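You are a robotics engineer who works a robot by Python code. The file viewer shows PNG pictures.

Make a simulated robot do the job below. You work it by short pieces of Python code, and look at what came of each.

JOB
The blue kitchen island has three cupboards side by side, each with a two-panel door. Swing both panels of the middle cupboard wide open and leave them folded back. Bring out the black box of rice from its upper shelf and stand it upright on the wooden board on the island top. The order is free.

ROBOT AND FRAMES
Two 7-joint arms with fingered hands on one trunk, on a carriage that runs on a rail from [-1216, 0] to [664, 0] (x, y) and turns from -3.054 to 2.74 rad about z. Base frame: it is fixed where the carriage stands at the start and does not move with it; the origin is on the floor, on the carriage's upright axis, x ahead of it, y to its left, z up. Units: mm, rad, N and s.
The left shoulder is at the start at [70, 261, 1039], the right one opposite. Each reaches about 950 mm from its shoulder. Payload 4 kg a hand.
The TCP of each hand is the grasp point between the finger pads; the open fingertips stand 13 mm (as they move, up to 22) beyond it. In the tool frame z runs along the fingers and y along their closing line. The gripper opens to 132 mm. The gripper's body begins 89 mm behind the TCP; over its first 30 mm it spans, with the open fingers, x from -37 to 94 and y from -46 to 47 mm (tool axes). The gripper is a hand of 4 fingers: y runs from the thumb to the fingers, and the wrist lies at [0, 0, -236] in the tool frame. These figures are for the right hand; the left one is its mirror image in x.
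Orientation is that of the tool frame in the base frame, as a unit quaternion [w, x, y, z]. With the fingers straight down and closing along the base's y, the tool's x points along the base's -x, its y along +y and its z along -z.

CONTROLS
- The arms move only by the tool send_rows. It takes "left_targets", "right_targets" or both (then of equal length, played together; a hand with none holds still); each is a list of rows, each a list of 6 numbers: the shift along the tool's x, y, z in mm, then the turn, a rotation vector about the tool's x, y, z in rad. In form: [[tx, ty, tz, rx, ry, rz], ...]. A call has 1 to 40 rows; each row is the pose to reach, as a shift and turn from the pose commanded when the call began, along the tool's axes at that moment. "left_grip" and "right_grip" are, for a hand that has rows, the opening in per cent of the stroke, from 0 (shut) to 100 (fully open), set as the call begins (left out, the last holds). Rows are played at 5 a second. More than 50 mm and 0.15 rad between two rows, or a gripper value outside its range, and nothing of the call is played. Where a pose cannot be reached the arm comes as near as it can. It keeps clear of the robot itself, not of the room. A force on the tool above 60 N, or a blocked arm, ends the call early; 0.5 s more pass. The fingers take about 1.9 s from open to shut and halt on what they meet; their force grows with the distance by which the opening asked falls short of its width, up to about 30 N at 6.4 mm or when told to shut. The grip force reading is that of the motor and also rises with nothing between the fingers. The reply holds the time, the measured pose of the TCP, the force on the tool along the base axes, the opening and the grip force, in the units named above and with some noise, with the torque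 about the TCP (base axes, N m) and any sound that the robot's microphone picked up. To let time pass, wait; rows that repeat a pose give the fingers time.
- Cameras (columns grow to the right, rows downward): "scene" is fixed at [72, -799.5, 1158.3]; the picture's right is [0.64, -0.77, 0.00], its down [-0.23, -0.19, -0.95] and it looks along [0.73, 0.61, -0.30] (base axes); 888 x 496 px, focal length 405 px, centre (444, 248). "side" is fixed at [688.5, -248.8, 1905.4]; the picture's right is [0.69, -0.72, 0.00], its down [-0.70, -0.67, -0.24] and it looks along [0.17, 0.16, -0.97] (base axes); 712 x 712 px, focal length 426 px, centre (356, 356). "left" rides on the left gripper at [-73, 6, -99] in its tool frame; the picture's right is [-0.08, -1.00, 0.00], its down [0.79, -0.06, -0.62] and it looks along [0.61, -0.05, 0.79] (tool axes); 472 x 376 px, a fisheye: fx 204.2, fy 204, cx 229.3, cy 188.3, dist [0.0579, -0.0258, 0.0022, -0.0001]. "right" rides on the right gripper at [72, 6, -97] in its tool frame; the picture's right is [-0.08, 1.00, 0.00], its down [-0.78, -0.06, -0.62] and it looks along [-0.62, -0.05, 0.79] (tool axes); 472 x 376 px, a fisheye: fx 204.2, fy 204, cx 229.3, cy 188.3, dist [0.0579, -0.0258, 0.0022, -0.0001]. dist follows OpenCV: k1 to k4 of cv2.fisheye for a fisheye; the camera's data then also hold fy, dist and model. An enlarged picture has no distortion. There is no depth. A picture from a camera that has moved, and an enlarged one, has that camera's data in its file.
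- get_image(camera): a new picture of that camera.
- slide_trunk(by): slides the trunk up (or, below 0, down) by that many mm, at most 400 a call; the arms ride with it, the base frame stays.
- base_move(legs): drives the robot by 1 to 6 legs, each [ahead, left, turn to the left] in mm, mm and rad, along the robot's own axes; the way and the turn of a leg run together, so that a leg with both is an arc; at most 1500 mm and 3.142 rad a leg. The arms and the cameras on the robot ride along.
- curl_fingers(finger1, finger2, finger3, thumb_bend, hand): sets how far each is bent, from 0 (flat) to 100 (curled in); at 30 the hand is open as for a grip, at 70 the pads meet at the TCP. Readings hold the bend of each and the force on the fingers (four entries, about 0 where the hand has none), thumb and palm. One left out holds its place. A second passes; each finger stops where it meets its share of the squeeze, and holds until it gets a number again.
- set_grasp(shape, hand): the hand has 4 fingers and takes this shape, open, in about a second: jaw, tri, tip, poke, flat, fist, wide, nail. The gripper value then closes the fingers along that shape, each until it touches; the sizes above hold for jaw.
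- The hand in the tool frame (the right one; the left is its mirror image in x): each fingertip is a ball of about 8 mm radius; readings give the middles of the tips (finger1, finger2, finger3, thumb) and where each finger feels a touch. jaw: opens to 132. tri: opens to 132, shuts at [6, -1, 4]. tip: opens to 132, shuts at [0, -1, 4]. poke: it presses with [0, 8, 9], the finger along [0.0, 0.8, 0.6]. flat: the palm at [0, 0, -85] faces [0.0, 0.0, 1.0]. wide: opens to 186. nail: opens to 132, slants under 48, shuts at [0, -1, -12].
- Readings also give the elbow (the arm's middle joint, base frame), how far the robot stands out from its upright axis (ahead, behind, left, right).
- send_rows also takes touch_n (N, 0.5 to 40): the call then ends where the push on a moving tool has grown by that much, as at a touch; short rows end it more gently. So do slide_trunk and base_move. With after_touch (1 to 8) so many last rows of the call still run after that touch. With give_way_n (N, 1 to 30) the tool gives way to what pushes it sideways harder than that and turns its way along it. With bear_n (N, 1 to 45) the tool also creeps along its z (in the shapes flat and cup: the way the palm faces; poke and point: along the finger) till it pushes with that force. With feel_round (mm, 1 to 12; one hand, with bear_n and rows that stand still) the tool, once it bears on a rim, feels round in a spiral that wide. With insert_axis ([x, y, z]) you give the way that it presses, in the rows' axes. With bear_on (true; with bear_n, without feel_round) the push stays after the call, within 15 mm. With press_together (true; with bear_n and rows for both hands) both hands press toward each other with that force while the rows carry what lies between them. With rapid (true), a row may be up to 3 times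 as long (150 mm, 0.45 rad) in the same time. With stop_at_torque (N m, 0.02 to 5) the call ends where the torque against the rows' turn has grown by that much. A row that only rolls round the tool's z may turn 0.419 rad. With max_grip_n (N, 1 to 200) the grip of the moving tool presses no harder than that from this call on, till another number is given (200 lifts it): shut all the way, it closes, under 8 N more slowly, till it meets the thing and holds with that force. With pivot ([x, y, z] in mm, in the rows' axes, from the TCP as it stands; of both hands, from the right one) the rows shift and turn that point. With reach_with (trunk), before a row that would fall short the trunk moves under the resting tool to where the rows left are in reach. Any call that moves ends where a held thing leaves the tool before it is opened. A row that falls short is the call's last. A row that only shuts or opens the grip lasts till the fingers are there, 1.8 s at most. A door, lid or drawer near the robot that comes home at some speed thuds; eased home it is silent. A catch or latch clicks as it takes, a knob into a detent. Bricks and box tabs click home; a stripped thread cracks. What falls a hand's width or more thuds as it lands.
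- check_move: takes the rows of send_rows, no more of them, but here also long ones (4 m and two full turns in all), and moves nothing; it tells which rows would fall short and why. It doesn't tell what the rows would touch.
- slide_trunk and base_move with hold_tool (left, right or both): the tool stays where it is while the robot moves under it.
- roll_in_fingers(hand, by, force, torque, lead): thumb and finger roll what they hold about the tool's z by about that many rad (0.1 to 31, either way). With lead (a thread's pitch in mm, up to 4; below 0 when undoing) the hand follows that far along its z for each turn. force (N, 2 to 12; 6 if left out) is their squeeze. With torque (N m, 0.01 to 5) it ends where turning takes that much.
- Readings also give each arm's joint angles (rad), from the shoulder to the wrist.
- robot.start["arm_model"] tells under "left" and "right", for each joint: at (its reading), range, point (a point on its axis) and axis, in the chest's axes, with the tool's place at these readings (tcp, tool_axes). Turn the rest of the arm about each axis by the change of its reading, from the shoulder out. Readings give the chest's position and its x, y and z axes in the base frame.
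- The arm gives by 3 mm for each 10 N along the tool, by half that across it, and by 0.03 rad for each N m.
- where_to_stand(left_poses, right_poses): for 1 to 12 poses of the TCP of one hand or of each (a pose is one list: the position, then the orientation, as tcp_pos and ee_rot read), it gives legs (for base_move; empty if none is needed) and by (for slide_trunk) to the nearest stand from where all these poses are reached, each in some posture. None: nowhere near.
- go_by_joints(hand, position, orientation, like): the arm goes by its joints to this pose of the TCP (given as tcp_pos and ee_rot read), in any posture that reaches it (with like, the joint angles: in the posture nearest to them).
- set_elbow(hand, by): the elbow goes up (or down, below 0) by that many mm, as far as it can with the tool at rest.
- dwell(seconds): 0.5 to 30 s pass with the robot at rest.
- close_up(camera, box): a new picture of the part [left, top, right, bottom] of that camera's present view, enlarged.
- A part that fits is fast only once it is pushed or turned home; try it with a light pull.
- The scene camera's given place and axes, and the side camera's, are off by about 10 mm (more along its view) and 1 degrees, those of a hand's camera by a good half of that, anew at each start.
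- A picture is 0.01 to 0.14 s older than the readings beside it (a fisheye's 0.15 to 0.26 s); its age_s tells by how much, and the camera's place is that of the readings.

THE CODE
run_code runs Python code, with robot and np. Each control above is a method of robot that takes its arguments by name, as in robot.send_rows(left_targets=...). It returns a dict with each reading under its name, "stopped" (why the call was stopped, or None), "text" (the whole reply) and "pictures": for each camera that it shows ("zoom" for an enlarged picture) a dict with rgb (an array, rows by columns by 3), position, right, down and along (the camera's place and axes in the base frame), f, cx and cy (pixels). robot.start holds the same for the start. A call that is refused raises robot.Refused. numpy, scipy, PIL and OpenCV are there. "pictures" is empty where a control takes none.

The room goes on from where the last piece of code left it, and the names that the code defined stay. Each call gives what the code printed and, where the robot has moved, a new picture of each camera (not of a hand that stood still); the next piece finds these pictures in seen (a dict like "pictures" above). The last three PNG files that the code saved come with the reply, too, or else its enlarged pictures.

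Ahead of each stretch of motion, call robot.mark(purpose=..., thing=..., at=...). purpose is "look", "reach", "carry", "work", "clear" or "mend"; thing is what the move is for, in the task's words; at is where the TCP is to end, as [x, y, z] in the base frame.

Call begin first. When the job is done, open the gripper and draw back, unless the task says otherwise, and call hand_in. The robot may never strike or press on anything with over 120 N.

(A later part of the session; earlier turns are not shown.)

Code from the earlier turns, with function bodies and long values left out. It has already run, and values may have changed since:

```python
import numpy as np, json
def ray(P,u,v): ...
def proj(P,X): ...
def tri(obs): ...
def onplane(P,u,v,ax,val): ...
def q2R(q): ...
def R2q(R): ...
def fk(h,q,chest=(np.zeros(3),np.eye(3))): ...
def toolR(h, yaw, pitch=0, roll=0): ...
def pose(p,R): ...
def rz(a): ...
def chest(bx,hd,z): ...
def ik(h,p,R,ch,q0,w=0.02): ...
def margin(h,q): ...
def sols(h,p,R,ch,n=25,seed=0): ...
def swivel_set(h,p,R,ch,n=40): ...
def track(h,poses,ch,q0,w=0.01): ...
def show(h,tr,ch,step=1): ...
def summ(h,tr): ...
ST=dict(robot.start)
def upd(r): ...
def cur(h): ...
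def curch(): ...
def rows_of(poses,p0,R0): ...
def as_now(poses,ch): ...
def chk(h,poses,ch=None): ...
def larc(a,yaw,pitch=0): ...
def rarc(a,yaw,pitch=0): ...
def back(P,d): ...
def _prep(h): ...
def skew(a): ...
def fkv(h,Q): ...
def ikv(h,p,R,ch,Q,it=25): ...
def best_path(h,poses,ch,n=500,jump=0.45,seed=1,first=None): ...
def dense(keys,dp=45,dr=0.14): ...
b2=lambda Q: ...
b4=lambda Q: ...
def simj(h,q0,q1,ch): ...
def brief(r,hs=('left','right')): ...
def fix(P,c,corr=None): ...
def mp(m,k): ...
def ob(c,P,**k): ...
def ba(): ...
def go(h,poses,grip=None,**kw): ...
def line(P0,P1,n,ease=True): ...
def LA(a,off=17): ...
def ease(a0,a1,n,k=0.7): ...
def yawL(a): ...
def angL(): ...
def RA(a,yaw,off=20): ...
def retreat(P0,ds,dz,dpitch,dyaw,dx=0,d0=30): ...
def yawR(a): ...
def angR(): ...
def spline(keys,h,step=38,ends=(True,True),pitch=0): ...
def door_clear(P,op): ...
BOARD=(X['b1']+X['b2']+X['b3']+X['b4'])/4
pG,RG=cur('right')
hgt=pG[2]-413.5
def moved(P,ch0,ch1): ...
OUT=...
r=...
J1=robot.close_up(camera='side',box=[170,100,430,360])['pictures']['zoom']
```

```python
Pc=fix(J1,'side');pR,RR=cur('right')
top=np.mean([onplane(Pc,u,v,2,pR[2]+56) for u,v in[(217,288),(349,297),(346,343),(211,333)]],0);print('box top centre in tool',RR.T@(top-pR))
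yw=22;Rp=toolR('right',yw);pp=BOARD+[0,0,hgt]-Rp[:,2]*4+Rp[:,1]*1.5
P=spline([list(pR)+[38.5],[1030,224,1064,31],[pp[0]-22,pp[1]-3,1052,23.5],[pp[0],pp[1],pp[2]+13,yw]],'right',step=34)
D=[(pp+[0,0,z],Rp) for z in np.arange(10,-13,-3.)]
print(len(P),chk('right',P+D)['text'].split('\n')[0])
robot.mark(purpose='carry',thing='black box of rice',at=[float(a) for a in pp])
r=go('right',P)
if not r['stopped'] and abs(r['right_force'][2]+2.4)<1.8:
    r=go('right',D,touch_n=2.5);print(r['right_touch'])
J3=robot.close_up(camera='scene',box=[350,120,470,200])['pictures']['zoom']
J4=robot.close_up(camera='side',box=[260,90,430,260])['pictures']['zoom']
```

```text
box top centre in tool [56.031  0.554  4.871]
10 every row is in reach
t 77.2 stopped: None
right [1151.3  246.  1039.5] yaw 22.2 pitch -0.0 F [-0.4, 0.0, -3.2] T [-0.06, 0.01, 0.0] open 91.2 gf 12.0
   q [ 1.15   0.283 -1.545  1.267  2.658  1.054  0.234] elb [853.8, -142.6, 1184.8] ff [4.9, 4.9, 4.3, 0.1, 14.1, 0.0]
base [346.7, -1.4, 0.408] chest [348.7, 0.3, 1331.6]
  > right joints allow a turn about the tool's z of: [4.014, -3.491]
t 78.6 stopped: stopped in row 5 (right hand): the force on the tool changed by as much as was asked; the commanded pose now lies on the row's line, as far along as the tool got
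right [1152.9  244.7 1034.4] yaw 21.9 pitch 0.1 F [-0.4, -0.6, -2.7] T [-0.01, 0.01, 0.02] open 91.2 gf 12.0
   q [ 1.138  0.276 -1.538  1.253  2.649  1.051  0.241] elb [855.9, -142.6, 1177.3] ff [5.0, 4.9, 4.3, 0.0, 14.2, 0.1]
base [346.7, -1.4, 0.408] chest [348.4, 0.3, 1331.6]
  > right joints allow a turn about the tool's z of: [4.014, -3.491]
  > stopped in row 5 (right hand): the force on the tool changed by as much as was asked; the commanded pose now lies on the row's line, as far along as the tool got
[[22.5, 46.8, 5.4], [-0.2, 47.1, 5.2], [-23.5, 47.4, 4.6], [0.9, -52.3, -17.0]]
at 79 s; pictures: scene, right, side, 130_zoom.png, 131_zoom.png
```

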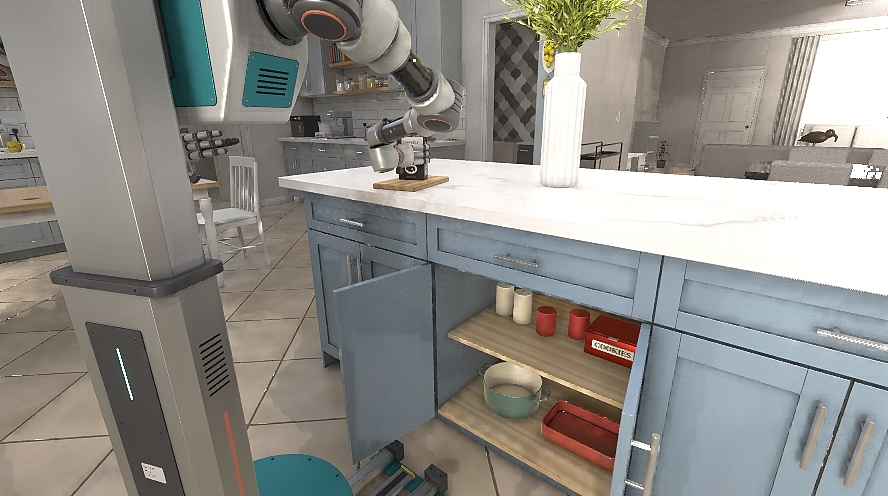

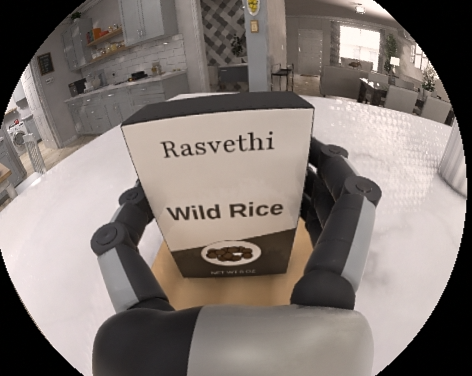

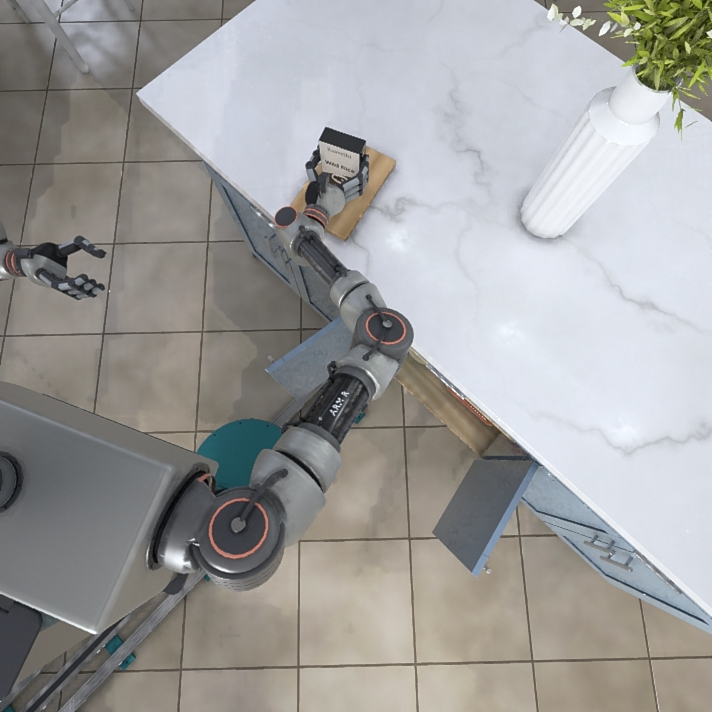

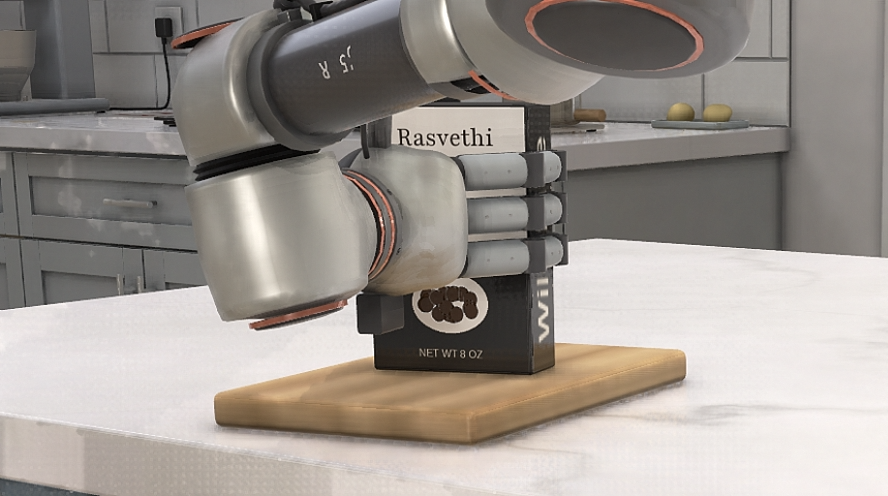

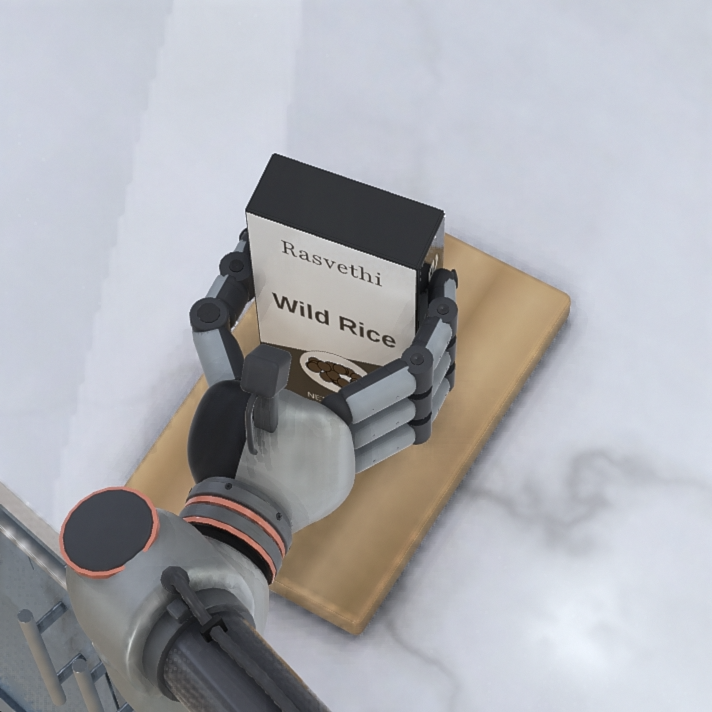

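```python
pR,RR=cur('right');P3,P4=fix(J3,'scene'),fix(J4,'side')
a,ea=tri([(P3,524,107),(P4,416,270)]);print('front right top',a,ea,RR.T@(a-pR))
b=onplane(P3,531,374,0,a[0]);print('front right bottom',b,'height',a[2]-b[2])
print('board near right',tri([(P3,472,414),(P4,358,621)]),'far right',tri([(P3,686,351),(P4,571,296)]))
r=upd(robot.dwell(seconds=0.5));print(r['right_mean force'],r['right_tcp_pos'])
```

```text
front right top [1159.486  196.584 1086.955] [0.9, 0.9] [ 52.616  46.991 -11.998]
front right bottom [1159.486  197.507  939.546] height 147.4099430272712
board near right (array([1049.491,  138.753,  936.009]), [0.4, 0.4]) far right (array([1298.451,  195.221,  937.855]), [0.6, 0.6])
[-0.33, -0.22, -2.29] [1153.0, 244.7, 1034.4]
at 79 s; pictures: scene, side
```

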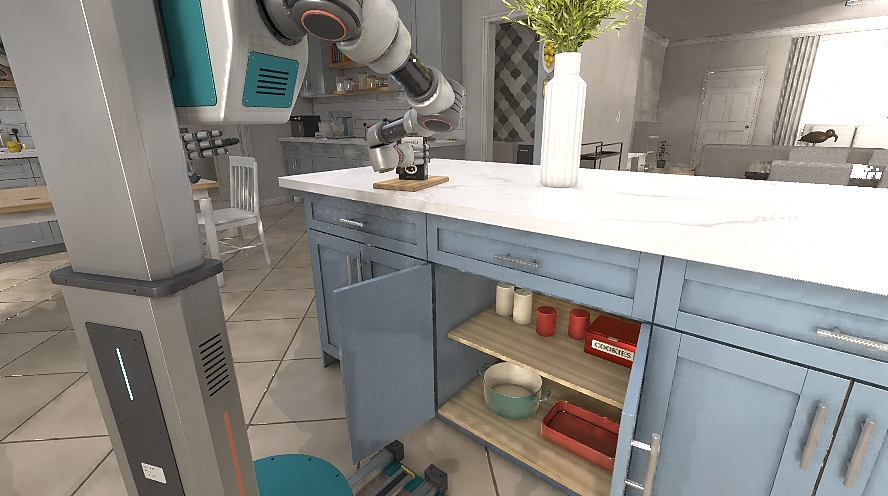

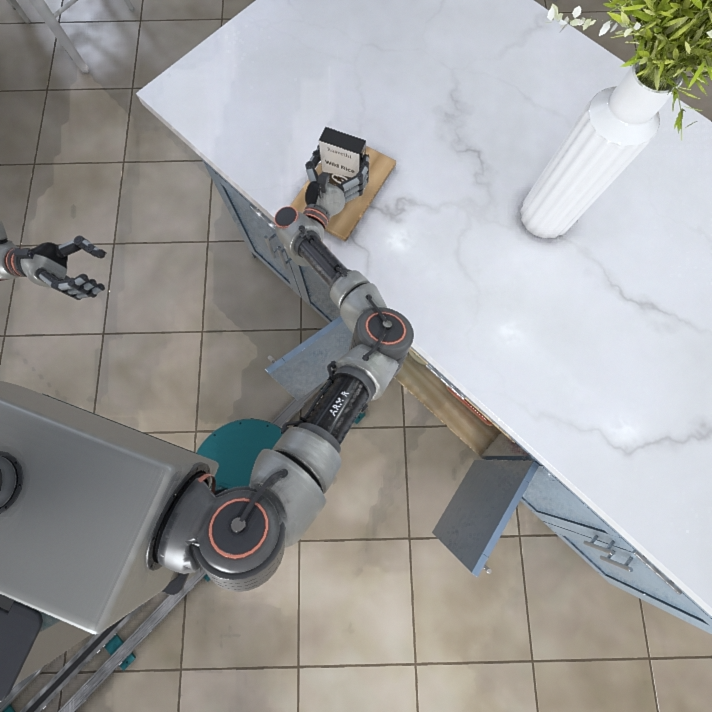

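```python
r=go('right',[(pR-[0,0,z],RR) for z in(1,2,2.6,2.6,2.6)]);print(r.get('right_mean force'))
```

```text
t 80.1 stopped: None
right [1152.3  244.  1034.6] yaw 21.9 pitch -0.1 F [-1.2, -0.4, 3.6] T [-0.05, -0.02, 0.01] open 91.2 gf 11.5
   q [ 1.133  0.276 -1.536  1.25   2.641  1.051  0.244] elb [849.5, -141.8, 1175.2] ff [4.9, 4.9, 4.5, 0.1, 14.1, 0.0]
base [346.7, -1.4, 0.408] chest [347.5, 0.3, 1330.5]
  > right joints allow a turn about the tool's z of: [4.014, -3.491]
[-0.33, -0.48, 3.19]
at 80 s; pictures: scene, right, side
```

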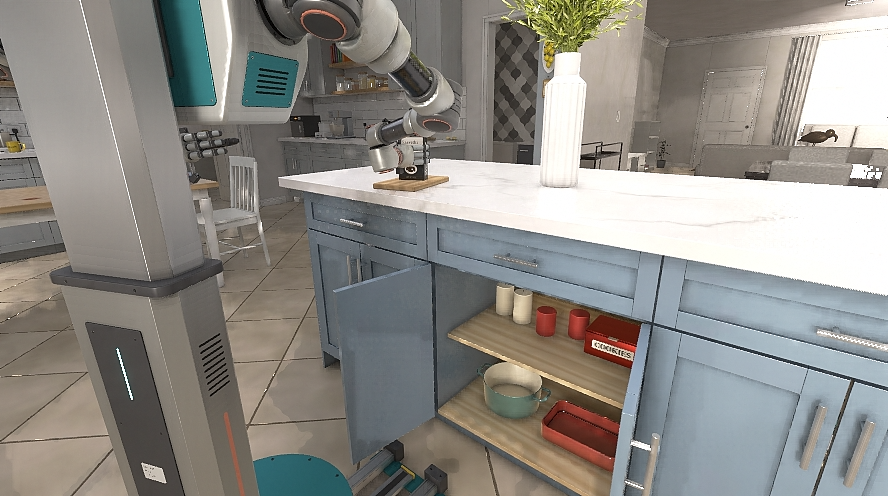

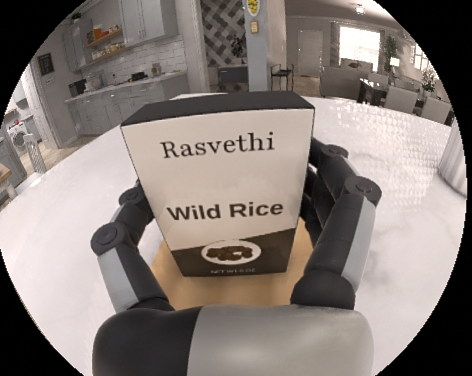

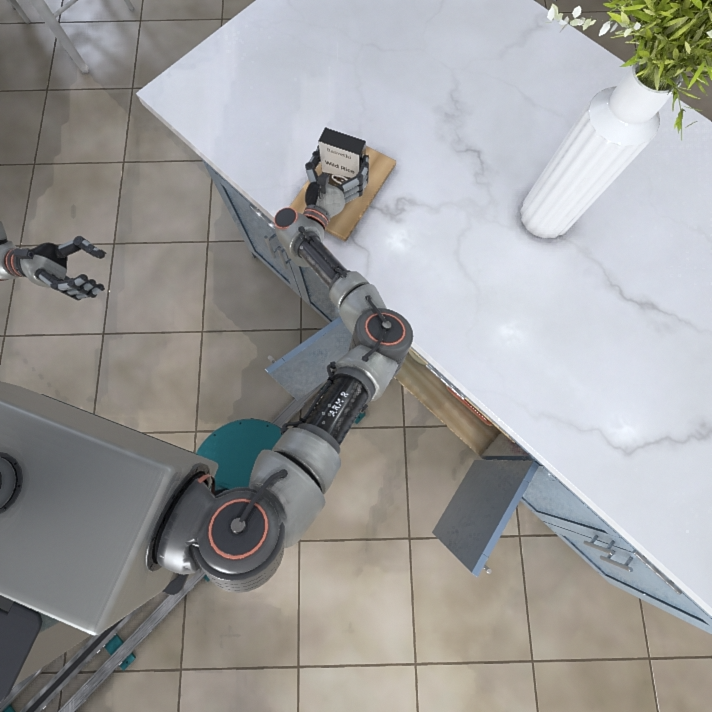

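```python
pR,RR=cur('right');P0=(pR,RR)
RET=[(pR-RR[:,2]*d+[0,0,z],RR) for d,z in[(8,1),(25,3),(52,6),(86,11),(122,17),(156,23),(180,28),(192,30)]]
t=chk('right',RET)['text'].split('\n')[0];print(t)
robot.mark(purpose='clear',thing='black box of rice',at=[float(a) for a in RET[-1][0]])
r=upd(robot.send_rows(right_targets=[[0]*6],right_grip=100));brief(r,['right'])
if t.startswith('every') and r['right_opening']>118 and max(r['right_finger forces'])<0.6:
    r=go('right',RET)
K1=robot.close_up(camera='scene',box=[350,120,470,200])['pictures']['zoom']
K2=robot.close_up(camera='side',box=[260,90,430,260])['pictures']['zoom']
K3=robot.close_up(camera='scene',box=[310,230,690,496])['pictures']['zoom']
```

```text
every row is in reach
t 82.5 stopped: None
right [1152.3  244.  1034.6] yaw 21.9 pitch 0.1 F [-0.3, -0.4, 0.2] T [0.03, 0.0, -0.01] open 130.7 gf 0.2
   q [ 1.134  0.278 -1.536  1.253  2.646  1.051  0.241] elb [849.5, -141.8, 1175.2] ff [0.1, 0.0, 0.0, 0.1, 0.0, 0.0]
base [346.7, -1.4, 0.408] chest [348.5, -1.5, 1331.2]
  > right joints allow a turn about the tool's z of: [4.014, -3.491]
t 84.6 stopped: None
right [ 974.7  170.3 1060.9] yaw 22.1 pitch -0.3 F [-0.4, 0.3, 0.3] T [-0.03, 0.01, 0.02] open 130.8 gf 0.1
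   q [ 1.051  0.497 -1.609  2.007  2.601  1.562  0.058] elb [848.9, -230.5, 1161.1] ff [0.0, 0.0, 0.0, 0.0, 0.1, 0.0]
base [346.7, -1.4, 0.408] chest [348.1, 0.0, 1331.3]
  > right joints allow a turn about the tool's z of: [4.189, -3.316]
at 85 s; pictures: scene, right, side, 140_zoom.png, 141_zoom.png, 142_zoom.png
```

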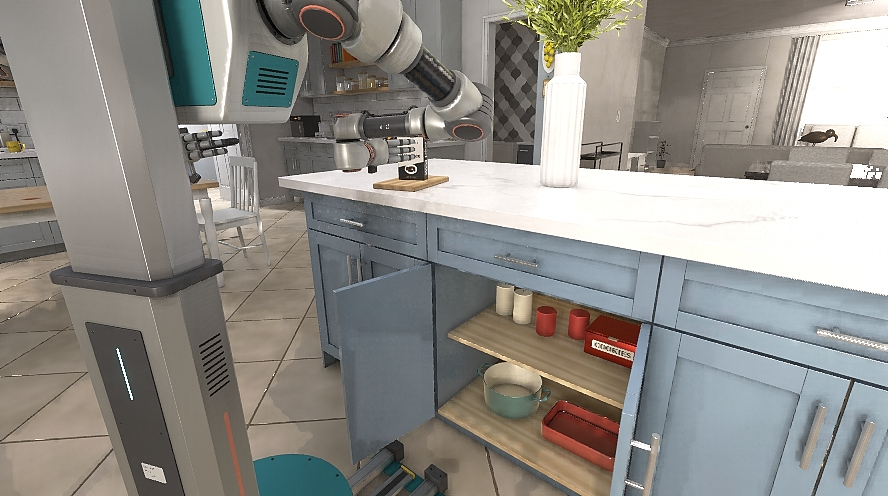

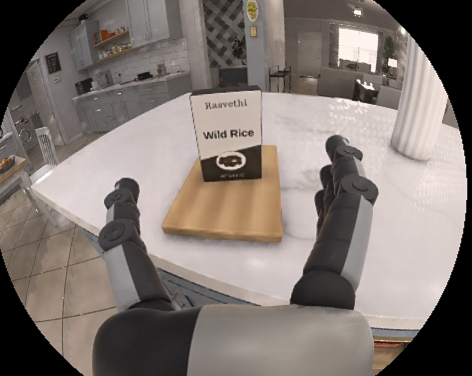

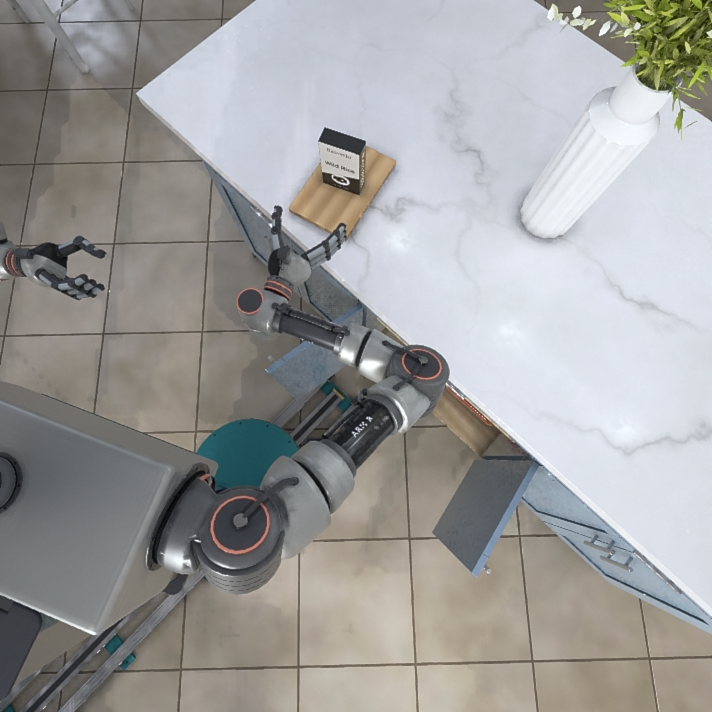

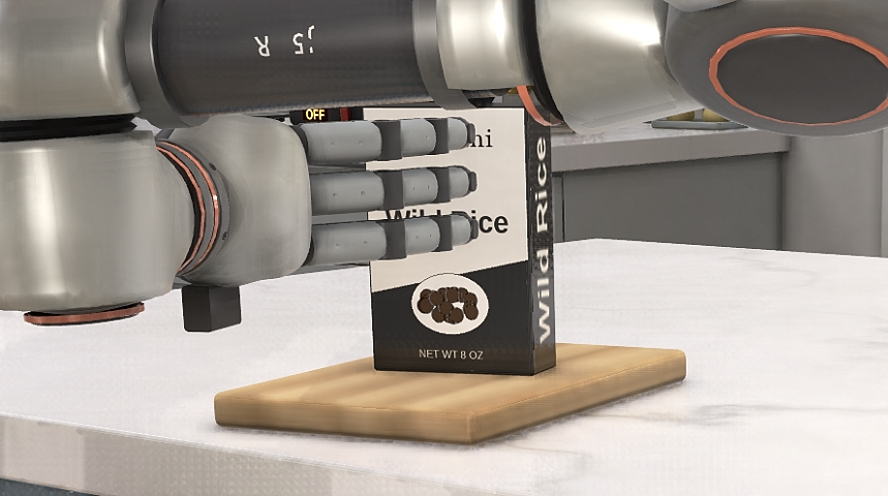

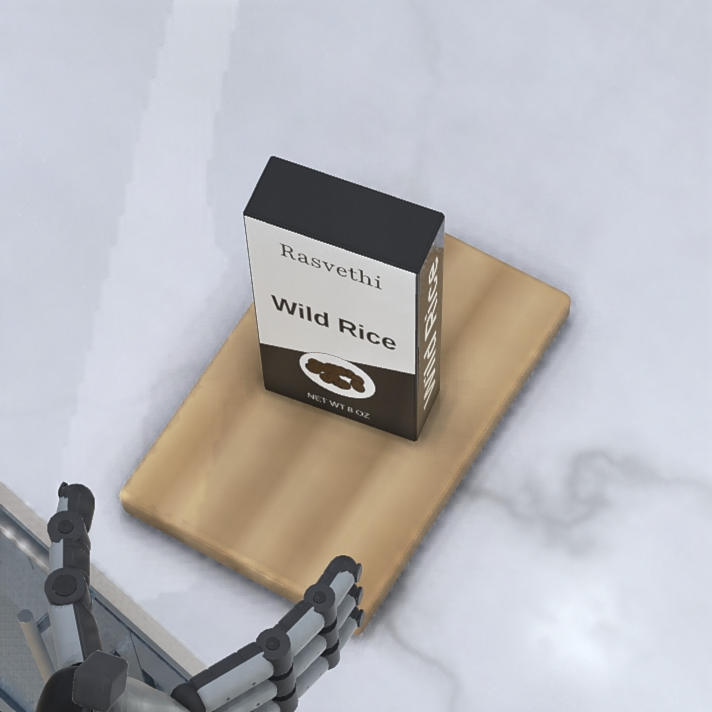

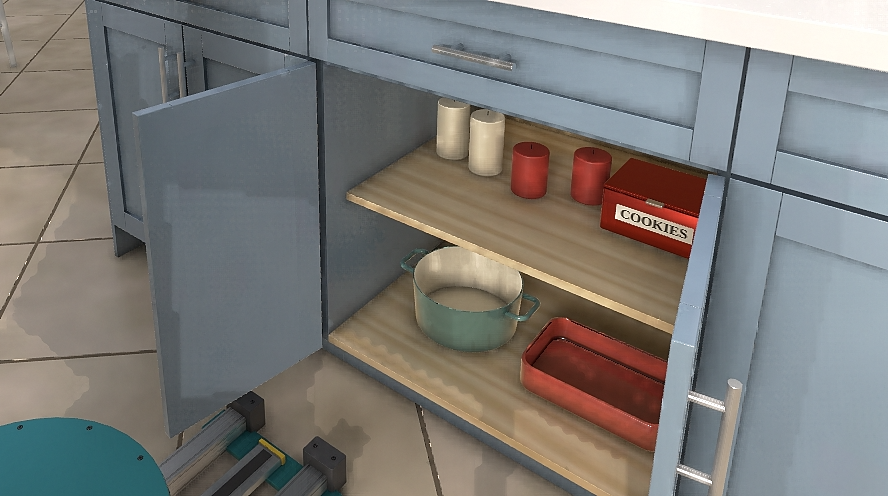

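Request:
hand_in()

```text
Handed in.
```

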